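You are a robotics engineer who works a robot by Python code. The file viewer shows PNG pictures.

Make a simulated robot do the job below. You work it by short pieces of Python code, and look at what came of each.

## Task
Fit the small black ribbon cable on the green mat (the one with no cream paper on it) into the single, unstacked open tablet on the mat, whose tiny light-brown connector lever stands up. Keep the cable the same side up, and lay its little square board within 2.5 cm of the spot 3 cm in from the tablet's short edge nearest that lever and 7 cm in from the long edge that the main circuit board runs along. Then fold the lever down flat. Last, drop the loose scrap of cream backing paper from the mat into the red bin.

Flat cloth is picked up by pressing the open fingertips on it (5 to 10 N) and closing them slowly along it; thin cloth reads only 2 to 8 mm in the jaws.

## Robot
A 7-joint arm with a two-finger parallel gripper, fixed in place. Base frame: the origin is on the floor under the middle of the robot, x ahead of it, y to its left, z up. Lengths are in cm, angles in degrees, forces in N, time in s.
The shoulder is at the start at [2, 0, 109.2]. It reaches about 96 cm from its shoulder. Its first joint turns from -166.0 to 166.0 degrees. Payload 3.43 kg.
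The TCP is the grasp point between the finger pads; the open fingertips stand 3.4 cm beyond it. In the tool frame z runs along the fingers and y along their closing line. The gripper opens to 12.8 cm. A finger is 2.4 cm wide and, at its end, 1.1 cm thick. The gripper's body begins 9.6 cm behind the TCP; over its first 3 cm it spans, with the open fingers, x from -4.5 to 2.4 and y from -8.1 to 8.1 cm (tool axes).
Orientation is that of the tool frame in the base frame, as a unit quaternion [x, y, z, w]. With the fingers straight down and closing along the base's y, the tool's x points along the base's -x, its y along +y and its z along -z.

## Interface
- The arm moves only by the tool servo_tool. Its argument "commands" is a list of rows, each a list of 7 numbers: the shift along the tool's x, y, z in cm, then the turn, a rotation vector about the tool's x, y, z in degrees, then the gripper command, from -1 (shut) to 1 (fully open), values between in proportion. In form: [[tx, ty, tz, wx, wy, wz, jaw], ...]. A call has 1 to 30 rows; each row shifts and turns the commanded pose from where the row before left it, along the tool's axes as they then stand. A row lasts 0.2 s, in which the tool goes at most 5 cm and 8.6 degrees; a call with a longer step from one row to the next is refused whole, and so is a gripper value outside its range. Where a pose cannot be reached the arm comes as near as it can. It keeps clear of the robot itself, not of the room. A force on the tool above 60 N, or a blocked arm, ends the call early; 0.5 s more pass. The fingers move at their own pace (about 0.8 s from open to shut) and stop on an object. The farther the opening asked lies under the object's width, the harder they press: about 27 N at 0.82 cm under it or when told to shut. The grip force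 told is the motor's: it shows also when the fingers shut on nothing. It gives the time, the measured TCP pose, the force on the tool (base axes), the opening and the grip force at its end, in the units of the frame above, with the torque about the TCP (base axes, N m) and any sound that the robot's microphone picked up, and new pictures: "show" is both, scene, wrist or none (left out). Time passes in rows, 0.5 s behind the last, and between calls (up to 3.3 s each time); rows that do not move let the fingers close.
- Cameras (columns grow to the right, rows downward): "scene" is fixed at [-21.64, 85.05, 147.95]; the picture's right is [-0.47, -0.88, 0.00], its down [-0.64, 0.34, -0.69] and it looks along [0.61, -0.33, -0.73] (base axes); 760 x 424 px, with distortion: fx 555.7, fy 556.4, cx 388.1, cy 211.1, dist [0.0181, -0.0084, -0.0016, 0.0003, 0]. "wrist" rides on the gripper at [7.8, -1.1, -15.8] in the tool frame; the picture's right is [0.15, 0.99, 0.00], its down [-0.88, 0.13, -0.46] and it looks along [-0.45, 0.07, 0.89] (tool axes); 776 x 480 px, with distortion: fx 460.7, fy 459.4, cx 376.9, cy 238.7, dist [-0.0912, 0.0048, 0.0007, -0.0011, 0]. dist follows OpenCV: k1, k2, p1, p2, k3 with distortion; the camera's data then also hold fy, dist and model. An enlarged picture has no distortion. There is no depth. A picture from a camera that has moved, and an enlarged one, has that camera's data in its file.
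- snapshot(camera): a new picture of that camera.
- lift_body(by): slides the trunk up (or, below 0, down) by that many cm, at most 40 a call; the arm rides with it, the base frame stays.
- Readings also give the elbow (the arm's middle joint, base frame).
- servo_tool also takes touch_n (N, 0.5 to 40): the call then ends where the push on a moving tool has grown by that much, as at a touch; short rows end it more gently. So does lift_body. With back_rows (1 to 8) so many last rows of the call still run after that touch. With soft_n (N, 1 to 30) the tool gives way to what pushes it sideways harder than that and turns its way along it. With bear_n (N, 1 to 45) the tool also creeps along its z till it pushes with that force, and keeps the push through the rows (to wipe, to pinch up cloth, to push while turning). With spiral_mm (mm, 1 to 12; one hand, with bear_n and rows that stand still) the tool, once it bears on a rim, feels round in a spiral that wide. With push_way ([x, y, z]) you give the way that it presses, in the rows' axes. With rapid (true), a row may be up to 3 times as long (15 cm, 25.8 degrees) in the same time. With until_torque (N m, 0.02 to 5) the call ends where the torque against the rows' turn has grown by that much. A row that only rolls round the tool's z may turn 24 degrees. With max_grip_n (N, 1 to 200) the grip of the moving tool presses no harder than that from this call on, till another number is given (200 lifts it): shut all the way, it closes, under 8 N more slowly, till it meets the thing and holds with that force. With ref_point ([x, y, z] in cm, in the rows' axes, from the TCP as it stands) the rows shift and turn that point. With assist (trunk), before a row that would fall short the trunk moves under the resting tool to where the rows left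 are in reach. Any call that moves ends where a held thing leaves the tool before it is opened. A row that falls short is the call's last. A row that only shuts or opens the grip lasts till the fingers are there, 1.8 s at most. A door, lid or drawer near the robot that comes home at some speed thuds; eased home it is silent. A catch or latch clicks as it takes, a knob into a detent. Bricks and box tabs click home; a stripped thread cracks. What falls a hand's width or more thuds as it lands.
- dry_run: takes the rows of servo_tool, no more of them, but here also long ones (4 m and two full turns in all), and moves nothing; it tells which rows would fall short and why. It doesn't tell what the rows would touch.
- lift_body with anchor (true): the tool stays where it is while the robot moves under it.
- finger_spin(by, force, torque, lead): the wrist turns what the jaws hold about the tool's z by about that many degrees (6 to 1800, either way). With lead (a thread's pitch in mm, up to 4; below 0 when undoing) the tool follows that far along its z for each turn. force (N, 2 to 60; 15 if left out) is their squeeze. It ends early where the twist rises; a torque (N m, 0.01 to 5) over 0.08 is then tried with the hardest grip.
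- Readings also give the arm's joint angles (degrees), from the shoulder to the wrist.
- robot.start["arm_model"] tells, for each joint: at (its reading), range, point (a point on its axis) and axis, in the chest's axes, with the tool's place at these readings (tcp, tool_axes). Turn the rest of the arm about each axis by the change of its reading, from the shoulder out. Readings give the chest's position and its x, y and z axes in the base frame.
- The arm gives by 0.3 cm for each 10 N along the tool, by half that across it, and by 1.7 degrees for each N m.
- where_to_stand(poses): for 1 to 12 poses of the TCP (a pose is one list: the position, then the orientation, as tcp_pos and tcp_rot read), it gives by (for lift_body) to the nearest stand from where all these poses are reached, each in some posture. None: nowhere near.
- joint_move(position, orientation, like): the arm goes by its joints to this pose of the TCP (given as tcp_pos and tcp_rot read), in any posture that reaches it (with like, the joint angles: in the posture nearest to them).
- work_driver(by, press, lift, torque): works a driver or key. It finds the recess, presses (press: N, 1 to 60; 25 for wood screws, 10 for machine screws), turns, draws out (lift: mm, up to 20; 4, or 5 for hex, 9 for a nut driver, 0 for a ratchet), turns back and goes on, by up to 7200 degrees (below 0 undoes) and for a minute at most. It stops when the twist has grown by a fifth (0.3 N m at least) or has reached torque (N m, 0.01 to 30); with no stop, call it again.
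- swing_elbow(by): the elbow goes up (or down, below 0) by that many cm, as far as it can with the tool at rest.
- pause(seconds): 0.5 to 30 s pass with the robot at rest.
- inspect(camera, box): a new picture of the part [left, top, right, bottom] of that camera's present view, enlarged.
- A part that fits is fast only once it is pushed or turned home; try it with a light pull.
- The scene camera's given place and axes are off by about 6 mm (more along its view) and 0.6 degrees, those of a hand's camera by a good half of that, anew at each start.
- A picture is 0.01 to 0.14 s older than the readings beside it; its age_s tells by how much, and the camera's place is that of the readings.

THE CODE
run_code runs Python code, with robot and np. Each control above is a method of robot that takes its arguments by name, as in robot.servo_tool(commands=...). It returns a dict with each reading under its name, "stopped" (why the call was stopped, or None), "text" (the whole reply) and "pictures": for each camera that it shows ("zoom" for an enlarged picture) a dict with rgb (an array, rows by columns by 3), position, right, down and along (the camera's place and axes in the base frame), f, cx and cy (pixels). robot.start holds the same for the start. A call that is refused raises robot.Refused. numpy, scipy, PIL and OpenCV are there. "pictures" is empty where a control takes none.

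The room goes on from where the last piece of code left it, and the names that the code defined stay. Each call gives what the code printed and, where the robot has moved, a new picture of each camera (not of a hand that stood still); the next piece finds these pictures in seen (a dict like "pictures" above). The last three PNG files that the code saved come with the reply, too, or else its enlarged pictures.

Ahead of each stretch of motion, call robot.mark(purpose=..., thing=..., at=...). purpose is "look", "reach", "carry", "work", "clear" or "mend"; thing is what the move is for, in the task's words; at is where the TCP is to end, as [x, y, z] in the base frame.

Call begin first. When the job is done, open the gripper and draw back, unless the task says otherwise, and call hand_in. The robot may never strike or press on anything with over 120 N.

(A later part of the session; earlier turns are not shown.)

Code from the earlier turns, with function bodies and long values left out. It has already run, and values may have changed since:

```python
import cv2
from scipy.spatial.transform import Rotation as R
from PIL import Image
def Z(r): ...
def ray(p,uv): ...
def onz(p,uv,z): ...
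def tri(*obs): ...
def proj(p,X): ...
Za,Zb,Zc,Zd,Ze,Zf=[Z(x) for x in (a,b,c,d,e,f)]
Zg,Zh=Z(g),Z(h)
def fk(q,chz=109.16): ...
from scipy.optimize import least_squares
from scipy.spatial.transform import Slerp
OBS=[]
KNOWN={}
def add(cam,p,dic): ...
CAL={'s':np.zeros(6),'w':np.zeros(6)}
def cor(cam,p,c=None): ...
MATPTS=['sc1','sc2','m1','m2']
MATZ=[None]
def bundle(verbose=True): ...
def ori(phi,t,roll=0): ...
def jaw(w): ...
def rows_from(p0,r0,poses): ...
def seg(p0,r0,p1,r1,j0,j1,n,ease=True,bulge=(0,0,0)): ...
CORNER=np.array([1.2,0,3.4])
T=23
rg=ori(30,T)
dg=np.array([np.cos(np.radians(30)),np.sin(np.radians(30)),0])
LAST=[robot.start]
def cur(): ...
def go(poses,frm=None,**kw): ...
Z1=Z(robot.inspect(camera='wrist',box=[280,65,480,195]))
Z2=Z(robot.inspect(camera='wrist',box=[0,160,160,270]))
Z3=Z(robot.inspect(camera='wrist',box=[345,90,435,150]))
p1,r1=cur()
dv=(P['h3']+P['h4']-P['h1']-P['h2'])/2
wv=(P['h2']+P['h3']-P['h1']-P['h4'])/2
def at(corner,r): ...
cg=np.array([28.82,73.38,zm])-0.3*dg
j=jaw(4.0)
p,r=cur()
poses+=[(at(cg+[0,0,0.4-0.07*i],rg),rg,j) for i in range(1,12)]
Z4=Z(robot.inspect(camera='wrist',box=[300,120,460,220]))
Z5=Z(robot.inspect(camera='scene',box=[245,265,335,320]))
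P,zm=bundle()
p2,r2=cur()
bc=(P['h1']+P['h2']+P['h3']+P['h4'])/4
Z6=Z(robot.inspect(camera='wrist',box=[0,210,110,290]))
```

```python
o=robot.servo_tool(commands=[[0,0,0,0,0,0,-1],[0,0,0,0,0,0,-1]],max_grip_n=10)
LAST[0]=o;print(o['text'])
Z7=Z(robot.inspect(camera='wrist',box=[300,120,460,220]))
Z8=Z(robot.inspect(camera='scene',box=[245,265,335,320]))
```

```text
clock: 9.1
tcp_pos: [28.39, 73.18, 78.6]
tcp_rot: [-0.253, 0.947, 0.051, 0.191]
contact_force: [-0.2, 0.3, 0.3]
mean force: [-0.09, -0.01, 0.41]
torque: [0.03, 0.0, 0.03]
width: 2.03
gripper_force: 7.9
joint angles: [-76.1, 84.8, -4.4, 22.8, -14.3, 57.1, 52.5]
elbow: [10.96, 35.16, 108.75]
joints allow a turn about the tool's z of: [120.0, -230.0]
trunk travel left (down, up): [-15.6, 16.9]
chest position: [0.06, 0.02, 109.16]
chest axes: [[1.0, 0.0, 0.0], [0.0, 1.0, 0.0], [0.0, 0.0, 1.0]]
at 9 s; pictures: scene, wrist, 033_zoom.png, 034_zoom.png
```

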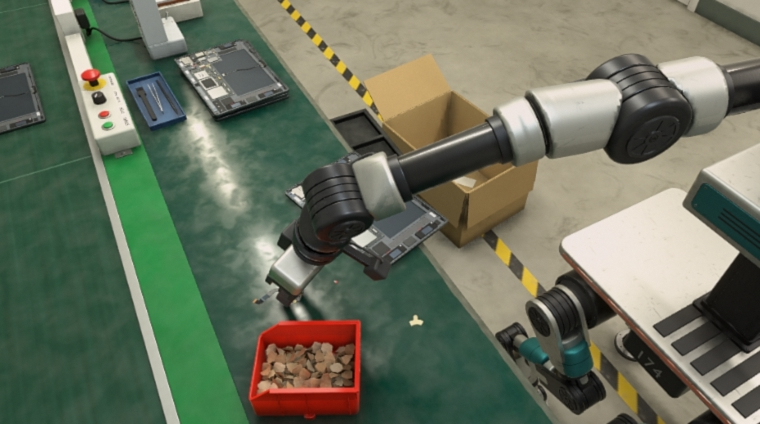

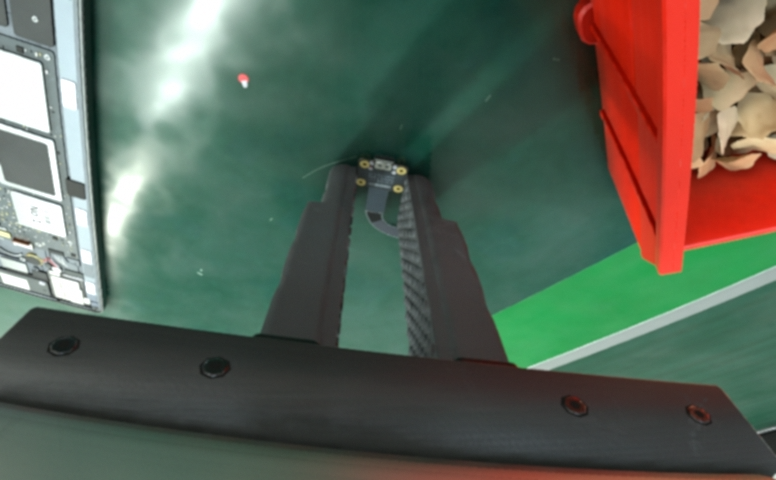

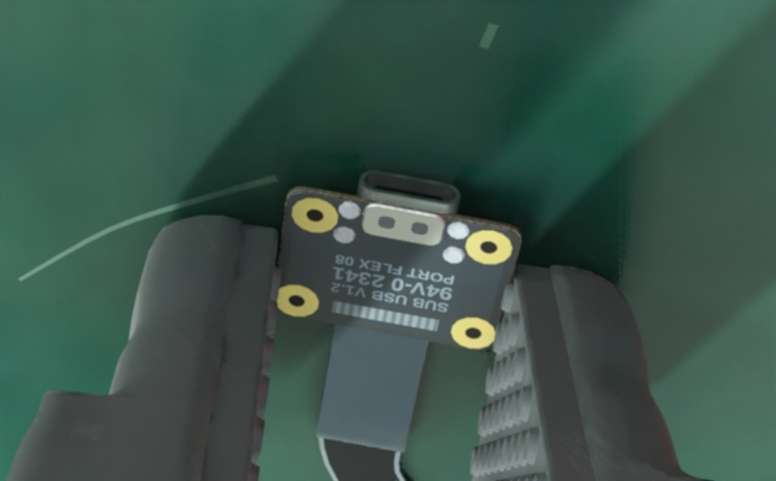

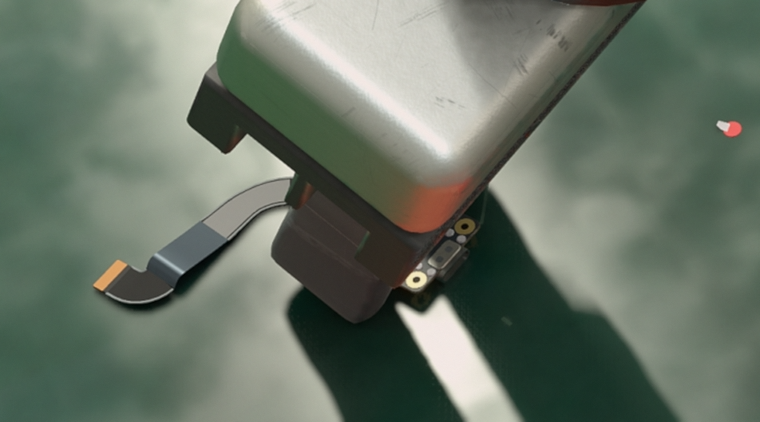

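```python
def vkey(p): return tuple(np.round(p['position'],2))
VC={}
def corv(cam,p,c=None,v=None):
    q=cor(cam,p,c)
    if cam=='w':
        v=VC.get(vkey(p),np.zeros(6)) if v is None else v
        Rv=R.from_rotvec(np.radians(v[3:]));piv=np.array(p['position'])+17.6*np.array(p['along'])
        q['position']=piv+Rv.apply(q['position']-piv)+v[:3]
        for k in ('right','down','along'): q[k]=Rv.apply(q[k])
    return q
VS={}
def bundle(verbose=True,show=None):
    ids=sorted({o[3] for o in OBS if o[3] not in KNOWN and len({vkey(x[1]) for x in OBS if x[3]==o[3]})>1})
    X0=[tri(*[(corv(o[0],o[1]),o[2]) for o in OBS if o[3]==i])[0] for i in ids]
    use=[o for o in OBS if o[3] in ids or o[3] in KNOWN]
    vs=sorted({vkey(o[1]) for o in use if o[0]=='w'});nv=len(vs)
    loc=[]
    for cam,p,uv,k in use:
        o,d=ray(p,uv);loc.append(np.array([d@p['right'],d@p['down'],d@p['along']]))
    keys=[vkey(o[1]) for o in use]
    def res(x):
        c={'s':x[:6],'w':x[6:12]};V=dict(zip(vs,x[13:13+6*nv].reshape(-1,6)));P=dict(zip(ids,x[13+6*nv:].reshape(-1,3)));r=[];cache={}
        r+=list(x[:6]/[.4,.4,.7,.4,.4,.4])+list(x[6:12]/[.25,.25,.4,.25,.25,.25])
        for (cam,p,uv,k),l,vk in zip(use,loc,keys):
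            kk=(vk,k in KNOWN)
            if kk not in cache: cache[kk]=cor(cam,p,c[cam]) if (k in KNOWN or cam=='s') else corv(cam,p,c[cam],V[vk])
            q=cache[kk];o=q['position'];d=l[0]*q['right']+l[1]*q['down']+l[2]*q['along'];d=d/np.linalg.norm(d)
            X=KNOWN[k] if k in KNOWN else P[k]
            e=(X-o)-d*((X-o)@d);s=(0.05 if cam=='w' else 0.12) if k in KNOWN else 0.005+0.0003*np.linalg.norm(X-o)
            r+=list(e/s)
        for k in MATPTS:
            if k in P: r.append((P[k][2]-x[12])/0.02)
        if MATZ[0] is not None: r.append((x[12]-MATZ[0])/0.05)
        for v in vs: r+=list(V[v]/VS.get(v,[.08,.08,.08,.15,.15,.15]))
        return np.array(r)
    s=least_squares(res,np.r_[CAL['s'],CAL['w'],75.0,np.ravel([VC.get(v,np.zeros(6)) for v in vs]),np.ravel(X0)],max_nfev=25)
    CAL['s'],CAL['w']=s.x[:6],s.x[6:12];VC.update(dict(zip(vs,s.x[13:13+6*nv].reshape(-1,6))))
    P=dict(zip(ids,s.x[13+6*nv:].reshape(-1,3)))
    if verbose:
        print(CAL,'mat',s.x[12],'cost',s.cost)
        for v in vs: print(np.array(v),VC[v])
        rr=np.linalg.norm(s.fun[12:12+3*len(use)].reshape(-1,3),axis=1)
        print('big',[(o[0],o[3],round(float(e),1)) for o,e in zip(use,rr) if e>1.8])
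        for k in ids:
            if show is None or k[0] in show: print(k,P[k])
    return P,s.x[12]
CAL={'s':np.array([0.406,-0.162,0.768,-0.507,0.396,0.256]),'w':np.array([-0.25,0.151,0.192,-0.269,0.091,-0.121])}
add('w',Z6,dict(b4=(284,202),n1=(307,435),n2=(489,189),n3=(179,290),n5=(319,198)))
add('w',Z2,dict(n5=(428,147)))
add('s',Zh,dict(n5=(265,311)))
add('w',Ze,dict(n5=(446,139)))
MATZ[0]=74.97
P,zm=bundle()
qa=cor('s',Za)
# outer top edges of the tablet
sh=[onz(qa,uv,zm+0.7) for uv in [(145,149),(340,35)]];lg=[onz(qa,uv,zm+0.7) for uv in [(140,160),(412,398)]]
print(sh,lg)
```

```text
{'s': array([ 0.243,  0.052,  0.945, -0.34 ,  0.497,  0.282]), 'w': array([-0.223,  0.171,  0.198, -0.2  ,  0.036, -0.162])} mat 74.95526884731916 cost 16.510688583625306
[17.13 65.25 94.69] [ 0.01  -0.013  0.103 -0.043 -0.031 -0.032]
[17.48 65.62 90.22] [-0.032 -0.038 -0.068 -0.008 -0.016  0.013]
[ 30.47  42.09 120.28] [ 0.     0.016  0.025  0.105 -0.027 -0.002]
big []
b1 [48.782 56.523 75.332]
b2 [50.264 57.104 75.374]
b3 [49.904 58.555 75.357]
b4 [45.462 61.419 75.483]
g1 [52.524 57.678 75.38 ]
g2 [51.43  57.344 75.382]
g3 [51.033 58.962 75.37 ]
g4 [52.14  59.196 75.365]
h1 [28.732 72.392 75.287]
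h2 [27.935 73.755 75.304]
h3 [28.894 74.36  75.219]
h4 [29.736 72.909 75.216]
k1 [30.671 59.397 75.55 ]
k2 [29.348 59.048 75.544]
k3 [27.911 58.637 75.533]
k4 [29.719 54.001 75.565]
k5 [31.568 46.752 75.604]
m1 [26.482 72.4   74.955]
m2 [34.981 71.048 74.955]
n1 [49.843 62.203 75.638]
n2 [43.897 62.966 75.437]
n3 [48.197 60.719 75.366]
n4 [50.676 65.786 75.525]
n5 [45.143 61.689 75.487]
sc1 [31.469 70.809 74.948]
sc2 [28.892 71.948 74.96 ]
tip [31.28  79.07  74.986]
[array([51.155, 65.691, 75.655]), array([54.971, 50.628, 75.655])] [array([50.415, 66.307, 75.655]), array([26.764, 60.25 , 75.655])]
at 9 s; pictures: none, as the robot has not moved
```

```python
th=np.radians(14.3)
ea=-np.array([np.cos(th),np.sin(th),0]);eb=np.array([np.sin(th),-np.cos(th),0])
O=np.linalg.solve(np.array([ea[:2],eb[:2]]),[np.mean([x@ea for x in sh]),np.mean([x@eb for x in lg])]);O=np.r_[O,0]
def AB(a,b,z): return O+a*ea+b*eb+[0,0,z]
def ab(X): return np.array([(X-O)@ea,(X-O)@eb,X[2]])
print('corner',O,'spot',AB(3,7,75.4))
for k in ['g1','g2','g3','g4','b4','n1','n3','n4']: print(k,ab(P[k]))
def ortho(q,z,a0=-1,a1=11,b0=-1,b1=12,s=60):
    A,Bm=np.meshgrid(np.arange(a0,a1,1/s),np.arange(b1,b0,-1/s))
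    X=O+A[...,None]*ea+Bm[...,None]*eb+[0,0,z]
    uv=proj(q,X.reshape(-1,3)).reshape(2,*A.shape).astype(np.float32)
    im=cv2.remap(q['rgb'],uv[0],uv[1],cv2.INTER_CUBIC)
    return im,(lambda a,b:(int(round((a-a0)*s)),int(round((b1-b)*s))))
qc=corv('w',Zc)
bc=(P['h1']+P['h2']+P['h3']+P['h4'])/4
outl=[(266,160,.33),(376,124,.33),(377,205,.25),(344,215,.25),(346,290,.05),(338,305,.05),(350,325,.05),(370,326,.05),(412,315,.05),(488,297,.35),(505,293,.1),(522,305,.05),(527,350,.03),(486,363,.03),(484,338,.35),(409,353,.05),(355,362,.05),(320,346,.05),(298,310,.05),(297,232,.25),(265,243,.25)]
lg_=np.cross([0,0,1],dg)
shape=np.array([[(onz(qc,(u,v),zm+h_)-bc)@dg,(onz(qc,(u,v),zm+h_)-bc)@lg_] for u,v,h_ in outl]);print(shape)
im,px=ortho(cor('s',Zd),75.45)
im=im.copy()
cv2.circle(im,px(3,7),150,(255,255,0),1);cv2.circle(im,px(3,7),4,(255,255,0),-1)
for (a_,b_,phi),col in [((3,7,90),(255,0,0)),((2.8,6.6,96),(0,255,255))]:
    d_=np.array([np.cos(np.radians(phi)),np.sin(np.radians(phi)),0]);l_=np.cross([0,0,1],d_)
    pts=[px(*ab(AB(a_,b_,0)+s[0]*d_+s[1]*l_)[:2]) for s in shape]
    cv2.polylines(im,[np.array(pts)],True,col,1)
    for sg in (1,-1):
        cv2.line(im,px(*ab(AB(a_,b_,0)-0.2*d_+sg*1.05*l_)[:2]),px(*ab(AB(a_,b_,0)-0.2*d_+sg*2.15*l_)[:2]),col,3)
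cv2.polylines(im,[np.array([px(0,12),px(0,0),px(11,0)])],False,(0,255,0),1)
Image.fromarray(im).save('plan.png')
```

```text
corner [50.955 66.43   0.   ] spot [49.777 58.906 75.4  ]
g1 [ 0.641  8.869 75.38 ]
g2 [ 1.783  8.923 75.382]
g3 [ 1.769  7.256 75.37 ]
g4 [ 0.638  7.303 75.365]
b4 [ 6.56   3.499 75.483]
n1 [ 2.121  3.822 75.638]
n3 [ 4.083  4.853 75.366]
n4 [ 0.429  0.556 75.525]
[[-0.928 -1.046]
 [-0.812  1.067]
 [ 0.831  1.096]
 [ 0.784  0.453]
 [ 2.418  0.569]
 [ 2.672  0.4  ]
 [ 3.191  0.624]
 [ 3.369  1.02 ]
 [ 3.461  1.858]
 [ 3.55   3.156]
 [ 3.694  3.665]
 [ 4.103  4.036]
 [ 5.126  4.153]
 [ 5.089  3.333]
 [ 4.396  3.073]
 [ 4.256  1.783]
 [ 4.027  0.698]
 [ 3.406  0.011]
 [ 2.467 -0.395]
 [ 0.772 -0.468]
 [ 0.752 -1.099]]
at 9 s; pictures: plan.png
```

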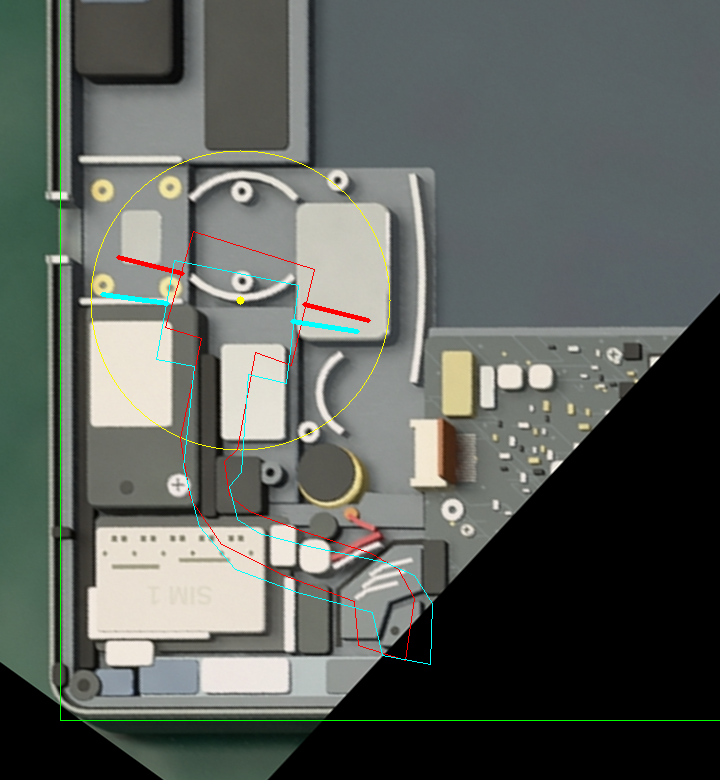

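```python
CMD=[at([28.6,73.26,74.94],rg),rg]
def goc(poses,**kw):
    o=go(poses,frm=tuple(CMD),**kw)
    if not o['stopped']: CMD[0],CMD[1]=poses[-1][0],poses[-1][1]
    return o
def bez(pts,r0,r1,j0,j1,n,rs=(0,1),js=(0,1)):
    from math import comb
    pts=np.array(pts,float);m=len(pts)-1
    ts=np.linspace(0,1,400);C=sum(comb(m,k)*((1-ts)**(m-k)*ts**k)[:,None]*pts[k] for k in range(m+1))
    L=np.r_[0,np.cumsum(np.linalg.norm(np.diff(C,axis=0),axis=1))];L/=L[-1]
    sl=Slerp([0,1],R.concatenate([r0,r1]));out=[]
    for i in range(1,n+1):
        s=i/n;s=0.2*s+0.8*(3*s*s-2*s**3)
        c_=np.array([np.interp(s,L,C[:,k]) for k in range(3)])
        r_=sl(float(np.clip((s-rs[0])/(rs[1]-rs[0]),0,1)))
        out.append((at(c_,r_),r_,j0+(j1-j0)*float(np.clip((s-js[0])/(js[1]-js[0]),0,1))))
    return out
PHI=92
rp=ori(PHI,T);dp=np.array([np.cos(np.radians(PHI)),np.sin(np.radians(PHI)),0])
cp=AB(3.05,7.0,75.6)-0.2*dp
c0=CMD[0]+rg.apply(CORNER)
poses=bez([c0,c0+[0,-0.3,8],cp+[-1.5,0.5,8],cp+[0,0,2.2]],rg,rp,-1,-1,16,rs=(0.06,0.96))
rows=rows_from(*CMD,poses);print(np.array(rows))
dr=robot.dry_run(commands=rows);print(dr['text'])
if 'every row' in dr['text']:
    robot.mark(purpose='carry',thing='small black ribbon cable',at=[float(v) for v in at(cp,rp)])
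    o=goc(poses)
    Z9=Z(robot.inspect(camera='wrist',box=[250,100,490,250]))
    Z10=Z(robot.inspect(camera='scene',box=[285,145,375,205]))
```

```text
[[-0.257 -0.068 -0.58   0.     0.     0.    -1.   ]
 [-0.529 -0.344 -0.927  0.     0.     0.    -1.   ]
 [-0.808 -0.858 -0.999 -1.382  0.    -3.255 -1.   ]
 [-0.926 -1.42  -0.859 -1.714 -0.    -4.038 -1.   ]
 [-0.877 -1.888 -0.663 -1.966  0.    -4.632 -1.   ]
 [-0.707 -2.237 -0.495 -2.155 -0.    -5.078 -1.   ]
 [-0.454 -2.472 -0.366 -2.282  0.    -5.375 -1.   ]
 [-0.152 -2.592 -0.267 -2.345 -0.    -5.524 -1.   ]
 [ 0.167 -2.599 -0.183 -2.345 -0.    -5.524 -1.   ]
 [ 0.469 -2.494 -0.096 -2.282  0.    -5.375 -1.   ]
 [ 0.723 -2.287  0.01  -2.155  0.    -5.078 -1.   ]
 [ 0.9   -1.987  0.147 -1.966 -0.    -4.632 -1.   ]
 [ 0.971 -1.605  0.324 -1.714 -0.    -4.038 -1.   ]
 [ 0.904 -1.144  0.524 -1.398  0.    -3.294 -1.   ]
 [ 0.67  -0.629  0.645 -0.522 -0.    -1.229 -1.   ]
 [ 0.329 -0.22   0.498  0.     0.     0.    -1.   ]]
every row is in reach
clock: 13.6
tcp_pos: [49.63, 58.58, 81.41]
tcp_rot: [0.703, -0.682, -0.144, -0.139]
contact_force: [-0.4, -0.7, 0.4]
torque: [-0.02, -0.03, 0.02]
width: 2.03
gripper_force: 8.1
joint angles: [-34.4, 75.4, 31.2, 43.5, -15.7, 49.3, -43.9]
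elbow: [30.22, 21.86, 115.24]
joints allow a turn about the tool's z of: [240.0, -140.0]
trunk travel left (down, up): [-15.6, 16.9]
chest position: [0.06, 0.02, 109.16]
chest axes: [[1.0, 0.0, 0.0], [0.0, 1.0, 0.0], [0.0, 0.0, 1.0]]
err [-0.113  0.11   0.011] [ 0.096  0.059 -0.251] corner [49.619 58.81  77.812]
at 14 s; pictures: scene, wrist, 038_zoom.png, 039_zoom.png
```

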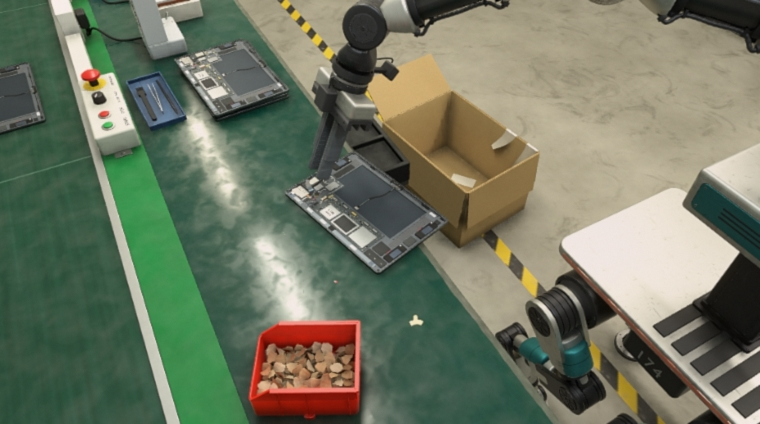

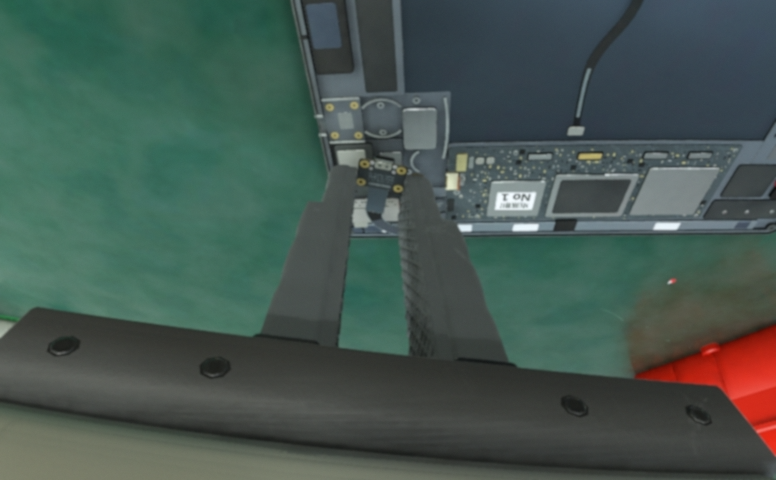

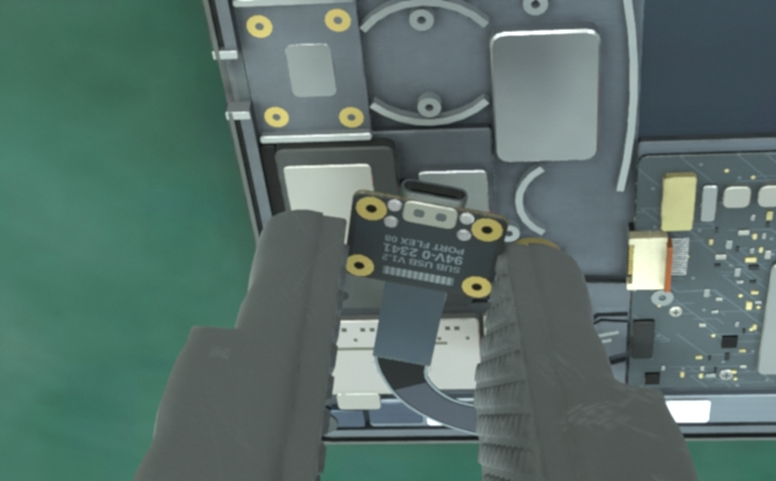

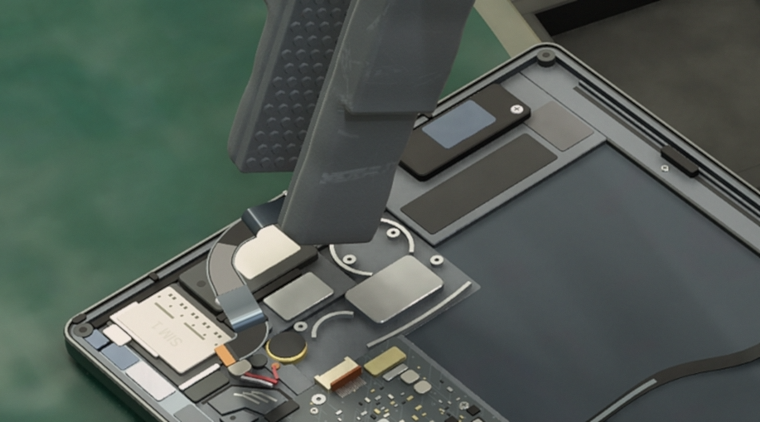

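```python
Z11=Z(robot.inspect(camera='wrist',box=[425,158,485,205]))
add('w',Z9,dict(g1=(259,26),g2=(338,20),g3=(351,117),g4=(276,117),b1=(536,4),b2=(421,19),b3=(429,106),b4=(662,298),n5=(676,312),n2=(727,375)))
P,zm=bundle(show='bgn')
p3,r3=cur();c3=p3+r3.apply(CORNER)
lp=np.cross([0,0,1],dp)
for dz in (0,-0.3,-0.6,-0.9): print(dz,proj(cor('s',Z10),c3+(5.0+0.2)*dp+3.75*lp+[0,0,dz]))
for sx in (1,-1):
  for y in (-1.07,1.07,2.15): print(sx,y,proj(cor('s',Z10),p3+r3.apply([1.2*sx,y,3.4])))
# heights of parts below the fingers
for s,w in [((345,293),(494,160)),((413,252),(492,32)),((444,283),(600,29)),((377,326),(597,160))]:
    X,e_=tri((cor('s',Z10),s),(corv('w',Z9),w));print(ab(X),e_)
```

```text
{'s': array([ 0.326,  0.111,  0.95 , -0.309,  0.44 ,  0.229]), 'w': array([-0.216,  0.158,  0.166, -0.227,  0.041, -0.225])} mat 74.98235409079889 cost 21.071746306846425
[17.13 65.25 94.69] [-0.01   0.015  0.092 -0.046 -0.034 -0.009]
[17.48 65.62 90.22] [-0.051 -0.014 -0.07  -0.01  -0.017  0.039]
[ 30.47  42.09 120.28] [-0.003  0.056 -0.002  0.127 -0.026  0.028]
[51.2  45.27 92.95] [ 0.033 -0.113 -0.021 -0.013 -0.016 -0.037]
big []
b1 [48.726 56.58  75.395]
b2 [50.236 57.151 75.405]
b3 [49.862 58.598 75.393]
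b4 [45.412 61.46  75.529]
g1 [52.466 57.727 75.43 ]
g2 [51.38  57.393 75.43 ]
g3 [50.969 59.011 75.426]
g4 [52.07  59.248 75.428]
n1 [49.783 62.247 75.687]
n2 [43.765 63.006 75.527]
n3 [48.14  60.762 75.416]
n4 [50.618 65.827 75.568]
n5 [45.092 61.727 75.53 ]
0 [217.186 361.056]
-0.3 [218.429 369.496]
-0.6 [219.667 377.899]
-0.9 [220.899 386.265]
1 -1.07 [320.345 176.4  ]
1 1.07 [356.449 224.893]
1 2.15 [375.015 249.83 ]
-1 -1.07 [239.842 178.686]
-1 1.07 [275.453 227.918]
-1 2.15 [293.77  253.241]
[ 3.949  6.386 75.478] [0.034, 0.034]
[ 3.992  8.66  75.512] [0.026, 0.026]
[ 5.454  8.567 75.443] [0.021, 0.021]
[ 5.474  6.267 75.426] [0.001, 0.001]
at 14 s; pictures: 041_zoom.png
```

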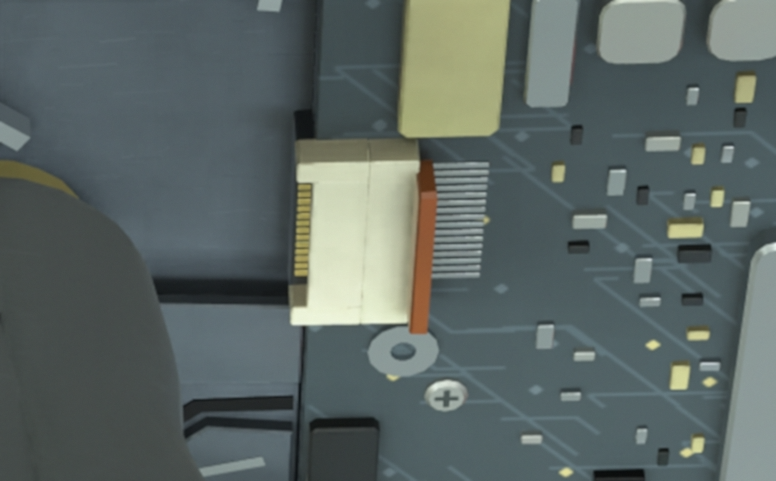

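```python
def crop(p,box,s,name):
    l,t,r_,b_=box
    im=cv2.resize(p['rgb'][t:b_,l:r_],None,fx=s,fy=s,interpolation=cv2.INTER_CUBIC)
    q=dict(p);q['rgb']=im;q['f']=p['f']*s;q['cx']=(p['cx']-l+0.5)*s-0.5;q['cy']=(p['cy']-t+0.5)*s-0.5
    Image.fromarray(im).save(name);return q
C1=crop(Zh,(250,175,400,295),6,'c1.png')
C2=crop(Z6,(90,125,280,250),5,'c2.png')
C3=crop(Z11,(270,120,520,350),3.5,'c3.png')
```

```text
at 14 s; pictures: c1.png, c2.png, c3.png
```

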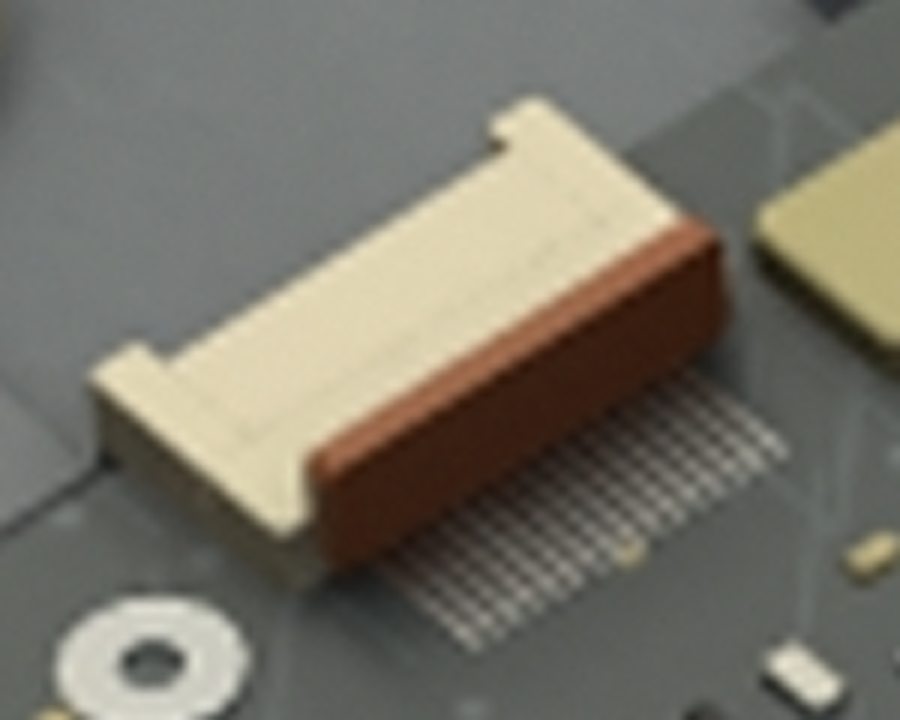

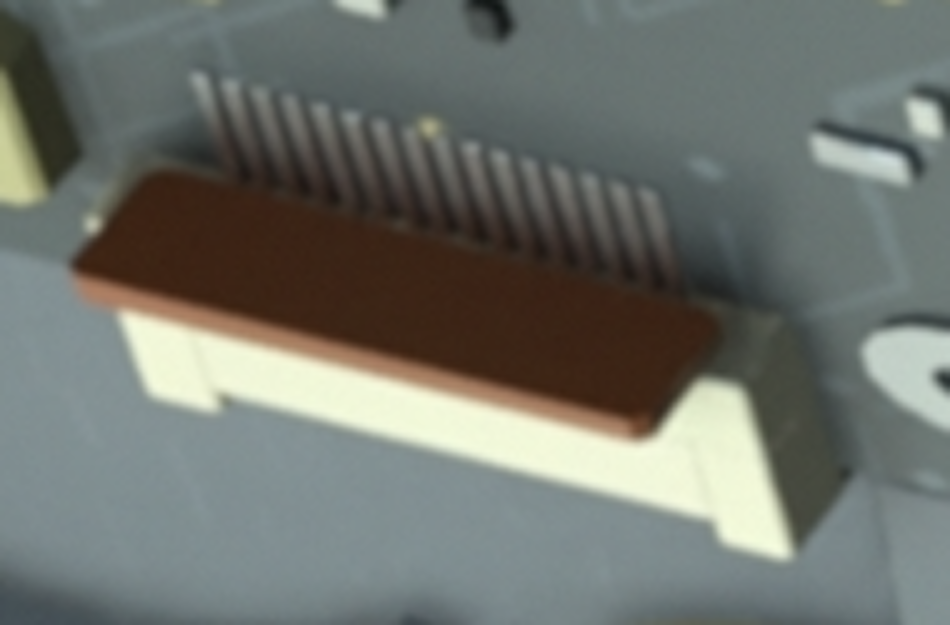

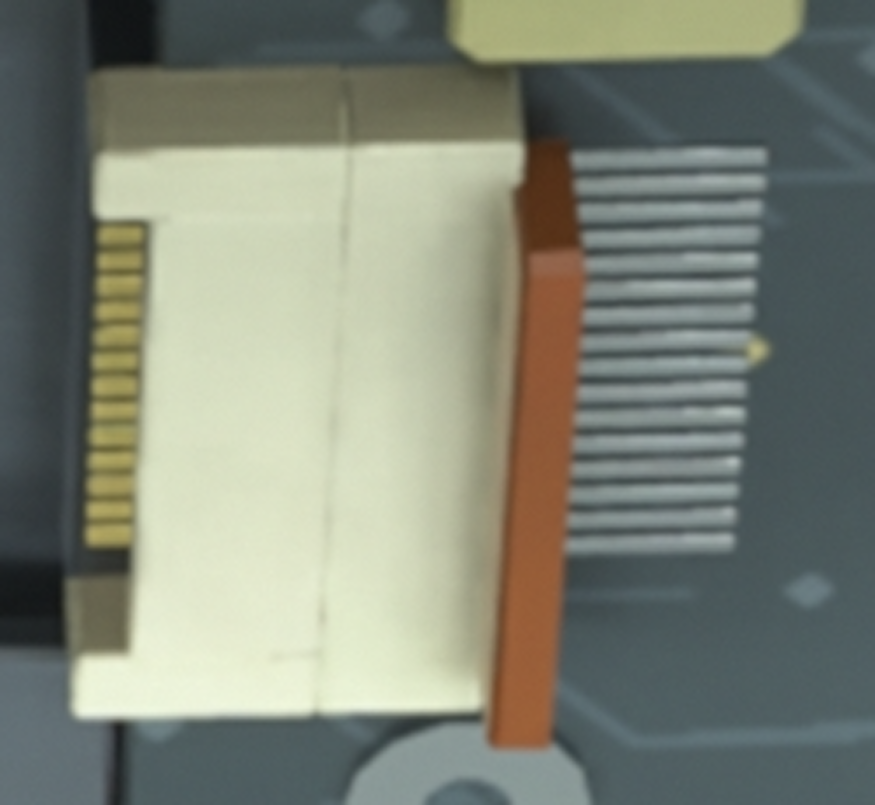

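```python
add('s',C1,dict(L1=(722,243),L2=(325,480),c1=(88,377),c2=(285,537),c3=(538,95),y1=(630,550),c4=(295,590)))
add('w',C2,dict(L1=(72,265),L2=(645,416),c1=(793,558),c2=(745,381),c3=(148,395),y1=(430,127),c4=(785,312)))
add('w',C3,dict(L1=(584,262),L2=(551,748),c1=(74,716),c2=(492,712),c3=(97,155),y1=(755,350)))
P,zm=bundle(show='')
for k in ['L1','L2','c1','c2','c3','c4','y1','b4','n5','n1','b3']: print(k,ab(P[k]))
```

```text
{'s': array([ 0.324,  0.119,  0.952, -0.304,  0.441,  0.232]), 'w': array([-0.215,  0.16 ,  0.164, -0.222,  0.039, -0.228])} mat 74.98187594058857 cost 21.526837293490452
[17.13 65.25 94.69] [-0.01   0.014  0.094 -0.044 -0.03  -0.006]
[17.48 65.62 90.22] [-0.051 -0.014 -0.069 -0.02  -0.014  0.04 ]
[ 30.47  42.09 120.28] [-0.002  0.056 -0.002  0.127 -0.03   0.027]
[51.2  45.27 92.95] [ 0.034 -0.113 -0.02  -0.008 -0.016 -0.04 ]
big []
L1 [ 6.675  4.801 75.818]
L2 [ 6.68   3.85  75.817]
c1 [ 6.006  3.778 75.659]
c2 [ 6.611  3.773 75.656]
c3 [ 6.     4.877 75.666]
c4 [ 6.565  3.81  75.461]
y1 [ 6.96   4.328 75.499]
b4 [ 6.598  3.448 75.532]
n5 [ 6.842  3.111 75.532]
n1 [ 2.174  3.763 75.693]
b3 [ 2.993  7.321 75.394]
at 14 s; pictures: none, as the robot has not moved
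```

```python
cp=AB(3.0,7.0,75.6)-0.2*dp
poses=seg(CMD[0],CMD[1],at(cp+[0,0,0.35],rp),rp,-1,-1,5)
poses+=[(at(cp+[0,0,0.35-0.06*i],rp),rp,-1) for i in range(1,8)]
o=goc(poses,touch_n=1.5)
Z12=Z(robot.inspect(camera='wrist',box=[280,110,490,250]))
Z13=Z(robot.inspect(camera='scene',box=[285,155,365,210]))
```

```text
clock: 16.6
tcp_pos: [49.83, 58.43, 79.19]
tcp_rot: [0.703, -0.682, -0.144, -0.138]
contact_force: [-0.1, 0.4, 0.4]
torque: [0.03, -0.01, 0.0]
width: 2.03
gripper_force: 7.5
joint angles: [-34.7, 78.0, 31.0, 41.8, -15.7, 48.4, -44.9]
elbow: [30.45, 21.77, 113.79]
joints allow a turn about the tool's z of: [240.0, -140.0]
trunk travel left (down, up): [-15.6, 16.9]
chest position: [0.06, 0.02, 109.16]
chest axes: [[1.0, 0.0, 0.0], [0.0, 1.0, 0.0], [0.0, 0.0, 1.0]]
err [ 0.039 -0.053  0.061] [ 0.015  0.138 -0.235] corner [49.814 58.655 75.591]
at 17 s; pictures: scene, wrist, 043_zoom.png, 044_zoom.png
```

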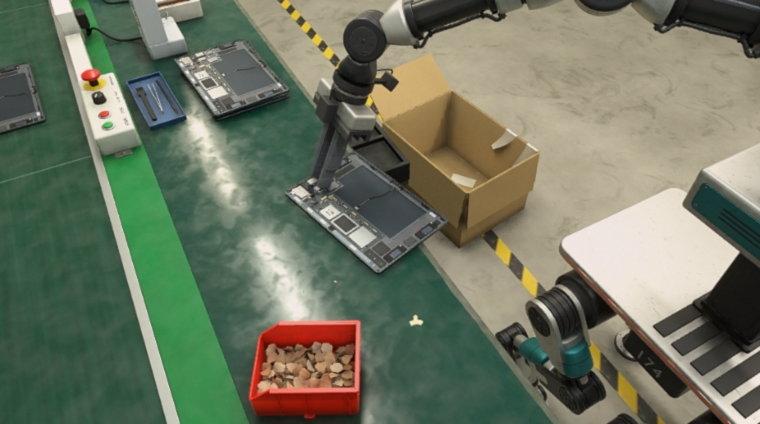

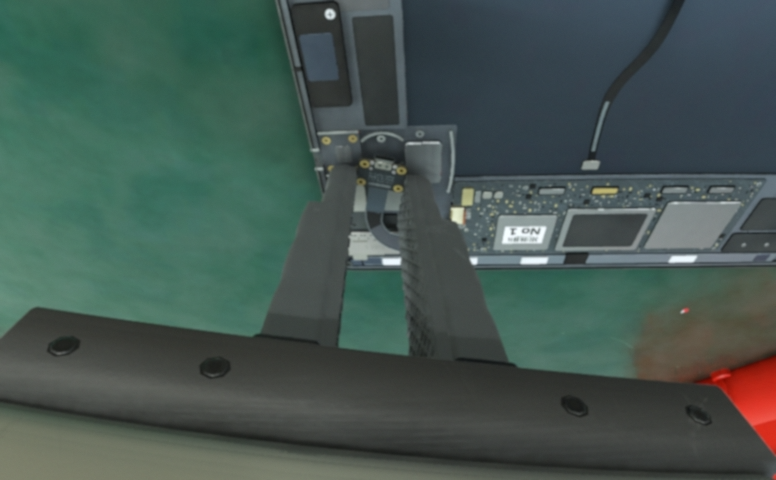

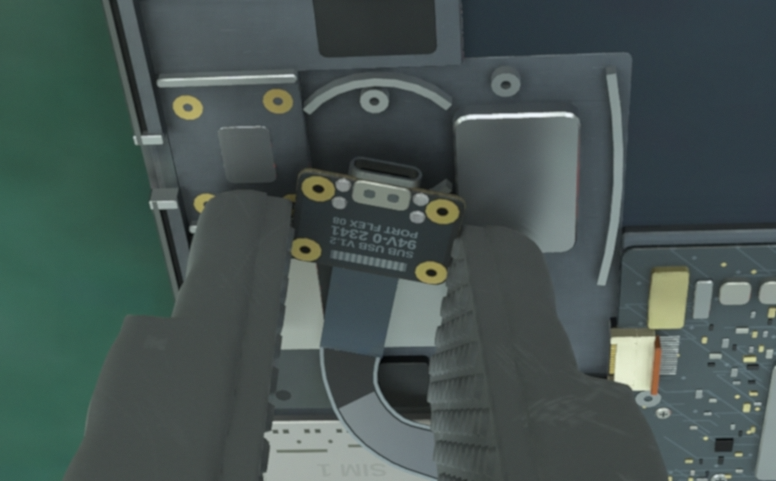

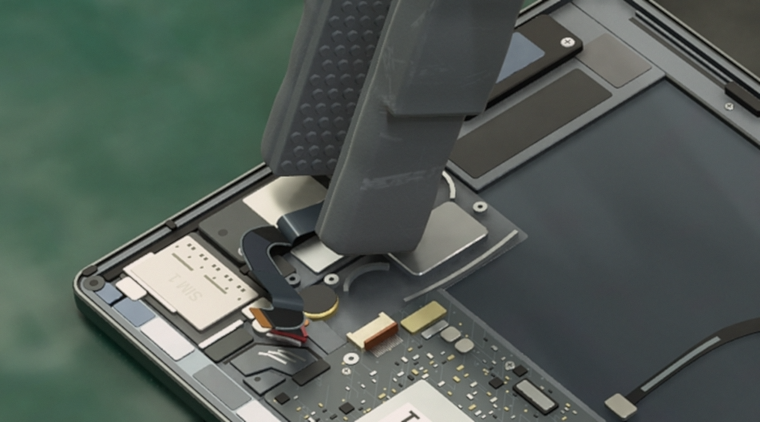

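```python
add('w',Z12,dict(g1=(188,108),g2=(278,101),b1=(505,81),b2=(374,101),b4=(648,399),n5=(663,413)))
P,zm=bundle(show='')
p4,r4=cur();v=VC[vkey(Z12)];c4=p4+r4.apply(CORNER)+v[:3];print('corner',ab(c4), 'cmd',ab(CMD[0]+CMD[1].apply(CORNER)))
for dz in (0,0.5,1,1.5): print(dz,proj(cor('s',Z13),c4+(5.0+0.0)*dp+3.75*lp+[0,0,dz]))
Z14=Z(robot.inspect(camera='scene',box=[302,170,338,200]))
Z15=Z(robot.inspect(camera='wrist',box=[335,150,435,265]))
```

```text
{'s': array([ 0.371,  0.147,  0.942, -0.288,  0.402,  0.229]), 'w': array([-0.22 ,  0.153,  0.156, -0.24 ,  0.063, -0.255])} mat 74.9905957840971 cost 26.311782692372073
[17.13 65.25 94.69] [-0.014  0.03   0.099 -0.034 -0.046 -0.013]
[17.48 65.62 90.22] [-0.053  0.003 -0.062 -0.017 -0.019  0.037]
[ 30.47  42.09 120.28] [ 0.005  0.065 -0.01   0.14  -0.034  0.029]
[51.2  45.27 92.95] [ 0.031 -0.071 -0.027  0.054 -0.022 -0.013]
[51.4  45.22 90.68] [-0.003 -0.094 -0.017 -0.092 -0.002  0.006]
big [('w', 'b1', 1.9)]
corner [ 3.052  7.344 75.575] cmd [ 3.043  7.195 75.53 ]
0 [265.96  372.999]
0.5 [263.812 358.042]
1 [261.648 342.974]
1.5 [259.468 327.795]
at 18 s; pictures: 046_zoom.png, 047_zoom.png
```

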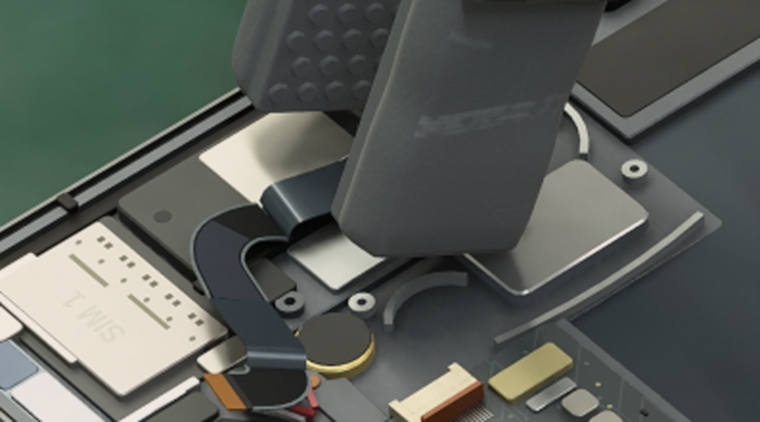

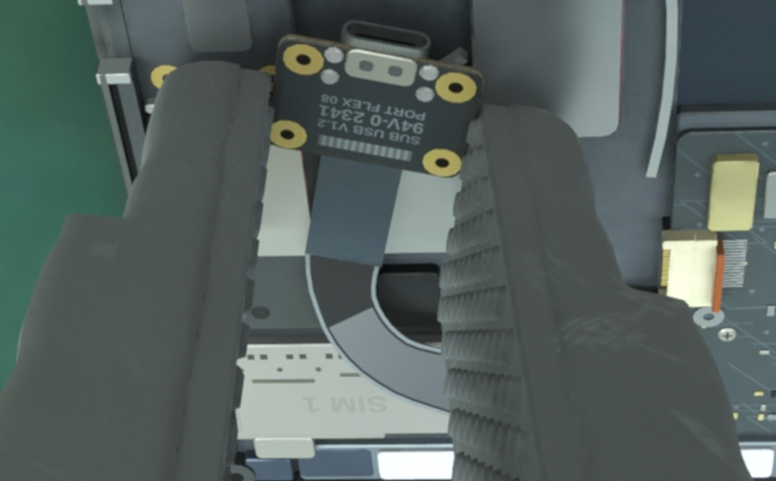

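```python
o=goc(seg(CMD[0],CMD[1],CMD[0]+[0,0,0.25],rp,-1,-1,2))
Z16=Z(robot.inspect(camera='scene',box=[300,172,340,202]))
Z17=Z(robot.inspect(camera='wrist',box=[280,110,490,250]))
```

```text
clock: 18.9
tcp_pos: [49.9, 58.41, 79.34]
tcp_rot: [0.703, -0.682, -0.144, -0.138]
contact_force: [-0.3, -0.5, 1.1]
torque: [-0.02, -0.02, 0.02]
width: 2.03
gripper_force: 8.3
joint angles: [-34.6, 77.7, 31.0, 42.0, -15.7, 48.6, -44.8]
elbow: [30.36, 21.92, 113.54]
joints allow a turn about the tool's z of: [240.0, -140.0]
trunk travel left (down, up): [-15.6, 16.9]
chest position: [0.06, 0.02, 109.16]
chest axes: [[1.0, 0.0, 0.0], [0.0, 1.0, 0.0], [0.0, 0.0, 1.0]]
err [ 0.109 -0.073 -0.039] [ 0.015  0.138 -0.235] corner [49.884 58.635 75.741]
at 19 s; pictures: scene, wrist, 049_zoom.png, 050_zoom.png
```

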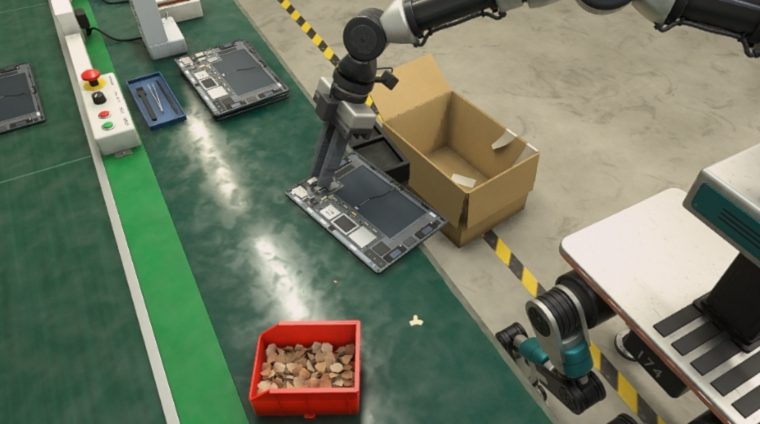

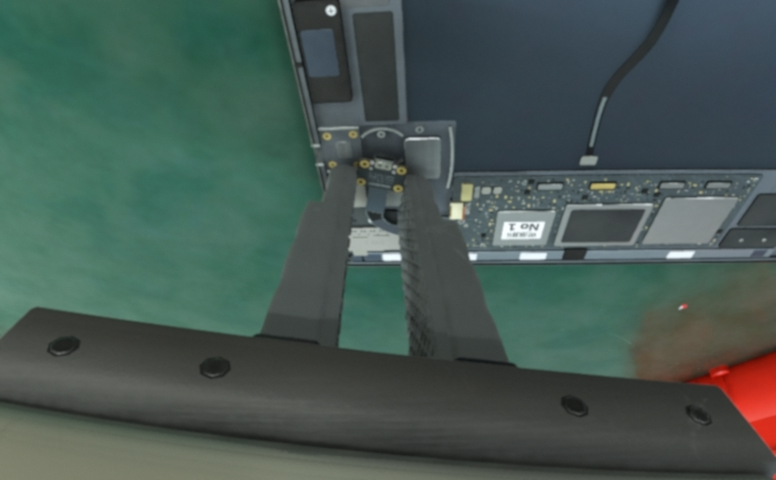

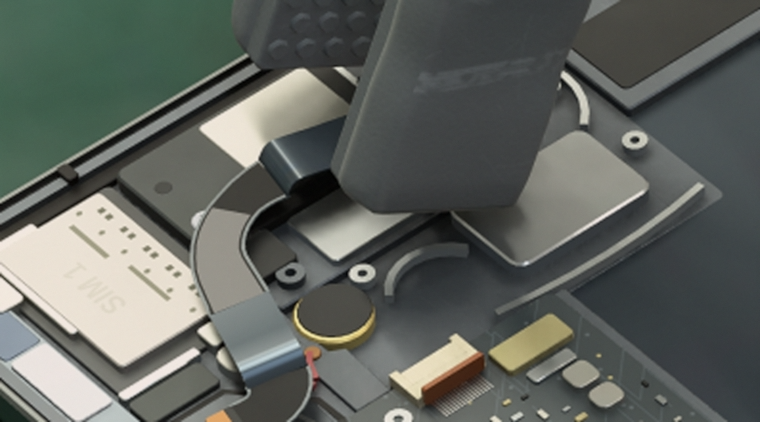

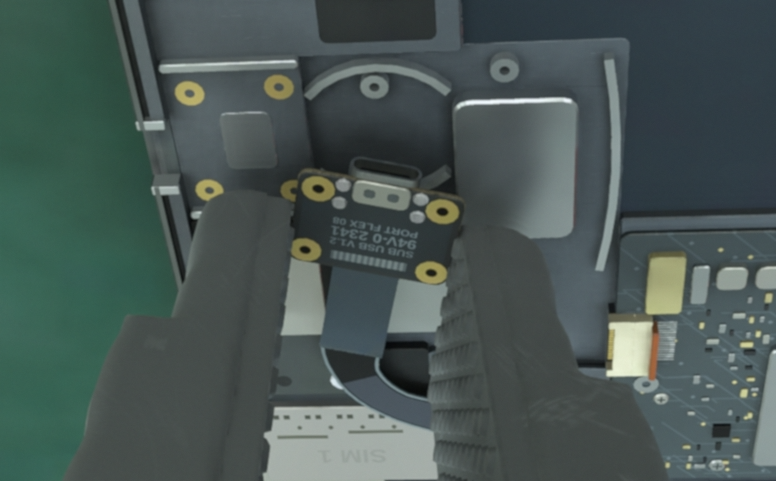

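```python
K=np.array([1.2,1.0,3.4])
rl=ori(PHI,T,10)
def atK(X,r=None):
    r=rl if r is None else r
    return np.array(X,float)-r.apply(K)
hov=atK(AB(6.2,4.35,76.4))
up=CMD[0]+[0,0,1.4]
print(robot.dry_run(commands=rows_from(*CMD,[(up,rp,0),(hov,rl,0),(hov-[0,0,1],rl,0)]))['text'])
jo=jaw(2.9)
robot.mark(purpose='clear',thing='small black ribbon cable',at=[float(v) for v in up])
o=goc([(CMD[0],rp,jo),(CMD[0],rp,jo)]+seg(CMD[0],rp,up,rp,jo,jo,3))
Z18=Z(robot.inspect(camera='scene',box=[285,165,355,215]))
Z19=Z(robot.inspect(camera='wrist',box=[280,100,490,250]))
```

```text
every row is in reach
clock: 20.5
tcp_pos: [49.96, 58.45, 80.72]
tcp_rot: [0.703, -0.682, -0.144, -0.138]
contact_force: [0.7, 0.8, 0.3]
torque: [0.0, -0.01, 0.0]
width: 2.95
gripper_force: 0.1
joint angles: [-34.5, 76.3, 31.1, 42.8, -15.5, 49.2, -44.4]
elbow: [30.48, 21.47, 114.79]
joints allow a turn about the tool's z of: [240.0, -140.0]
trunk travel left (down, up): [-15.6, 16.9]
chest position: [0.06, 0.02, 109.16]
chest axes: [[1.0, 0.0, 0.0], [0.0, 1.0, 0.0], [0.0, 0.0, 1.0]]
err [ 0.169 -0.033 -0.059] [ 0.015  0.138 -0.235] corner [49.944 58.675 77.121]
at 21 s; pictures: scene, wrist, 054_zoom.png, 055_zoom.png
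```

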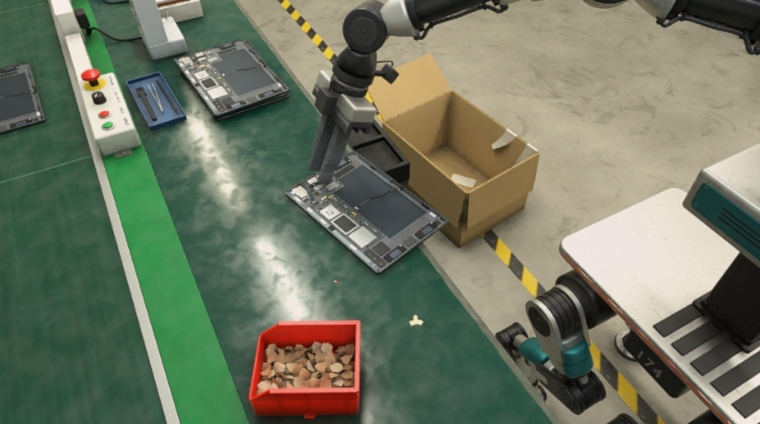

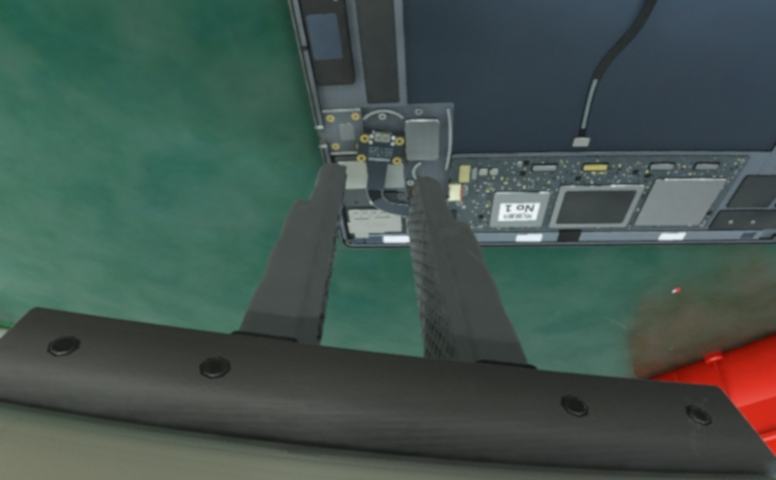

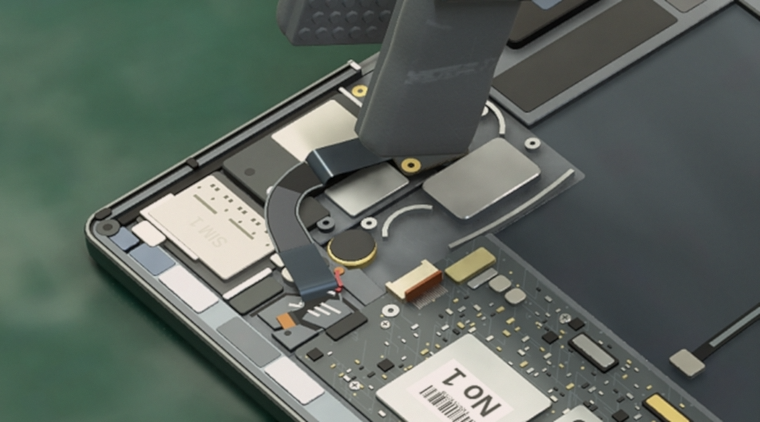

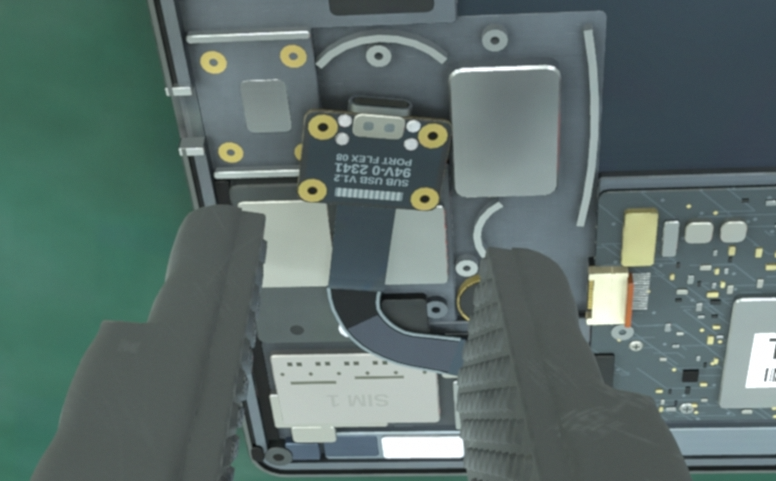

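```python
add('w',Z19,dict(g1=(213,63),g2=(293,56),g4=(231,152),b1=(494,38),b2=(378,56),b4=(622,333),n5=(636,346),n2=(686,409),n3=(466,268),n4=(279,456)))
P,zm=bundle(verbose=False)
print([ab(onz(corv('w',Z19),uv,75.85)) for uv in [(322,126),(433,136),(425,198),(312,190)]])
print(ab(tri((corv('w',Z19),(425,198)),(cor('s',Z18),(411,165)))[0]))
for k in ['L1','L2','c1','c2','c3','y1']: print(k,ab(P[k]))
robot.mark(purpose='reach',thing='connector lever',at=[float(v) for v in atK(AB(6.3,4.35,75.7))])
hov=atK(AB(6.25,4.3,76.2))
o=goc(seg(CMD[0],CMD[1],hov,rl,-1,-1,6,bulge=(0,0,0.25)))
Z20=Z(robot.inspect(camera='scene',box=[300,172,348,208]))
Z21=Z(robot.inspect(camera='wrist',box=[290,90,490,220]))
```

```text
[array([ 2.148,  7.944, 75.85 ]), array([ 3.697,  7.718, 75.85 ]), array([ 3.535,  6.594, 75.85 ]), array([ 1.887,  6.794, 75.85 ])]
[ 3.518  6.425 75.656]
L1 [ 6.663  4.764 75.819]
L2 [ 6.669  3.813 75.819]
c1 [ 5.996  3.74  75.661]
c2 [ 6.6    3.736 75.658]
c3 [ 5.988  4.839 75.668]
y1 [ 6.949  4.292 75.5  ]
clock: 22.3
tcp_pos: [46.41, 60.42, 79.86]
tcp_rot: [-0.69, 0.69, 0.087, 0.2]
contact_force: [0.1, -0.5, 0.2]
torque: [0.02, -0.01, 0.03]
width: 0.01
gripper_force: 0.9
joint angles: [-40.8, 68.0, 21.5, 60.0, -20.1, 31.0, -29.6]
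elbow: [27.24, 23.78, 119.72]
joints allow a turn about the tool's z of: [240.0, -160.0]
trunk travel left (down, up): [-15.6, 16.9]
chest position: [0.06, 0.02, 109.16]
chest axes: [[1.0, 0.0, 0.0], [0.0, 1.0, 0.0], [0.0, 0.0, 1.0]]
err [ 0.046 -0.042 -0.051] [0.331 0.214 0.111] corner [46.979 60.666 76.308]
at 22 s; pictures: scene, wrist, 058_zoom.png, 059_zoom.png
```

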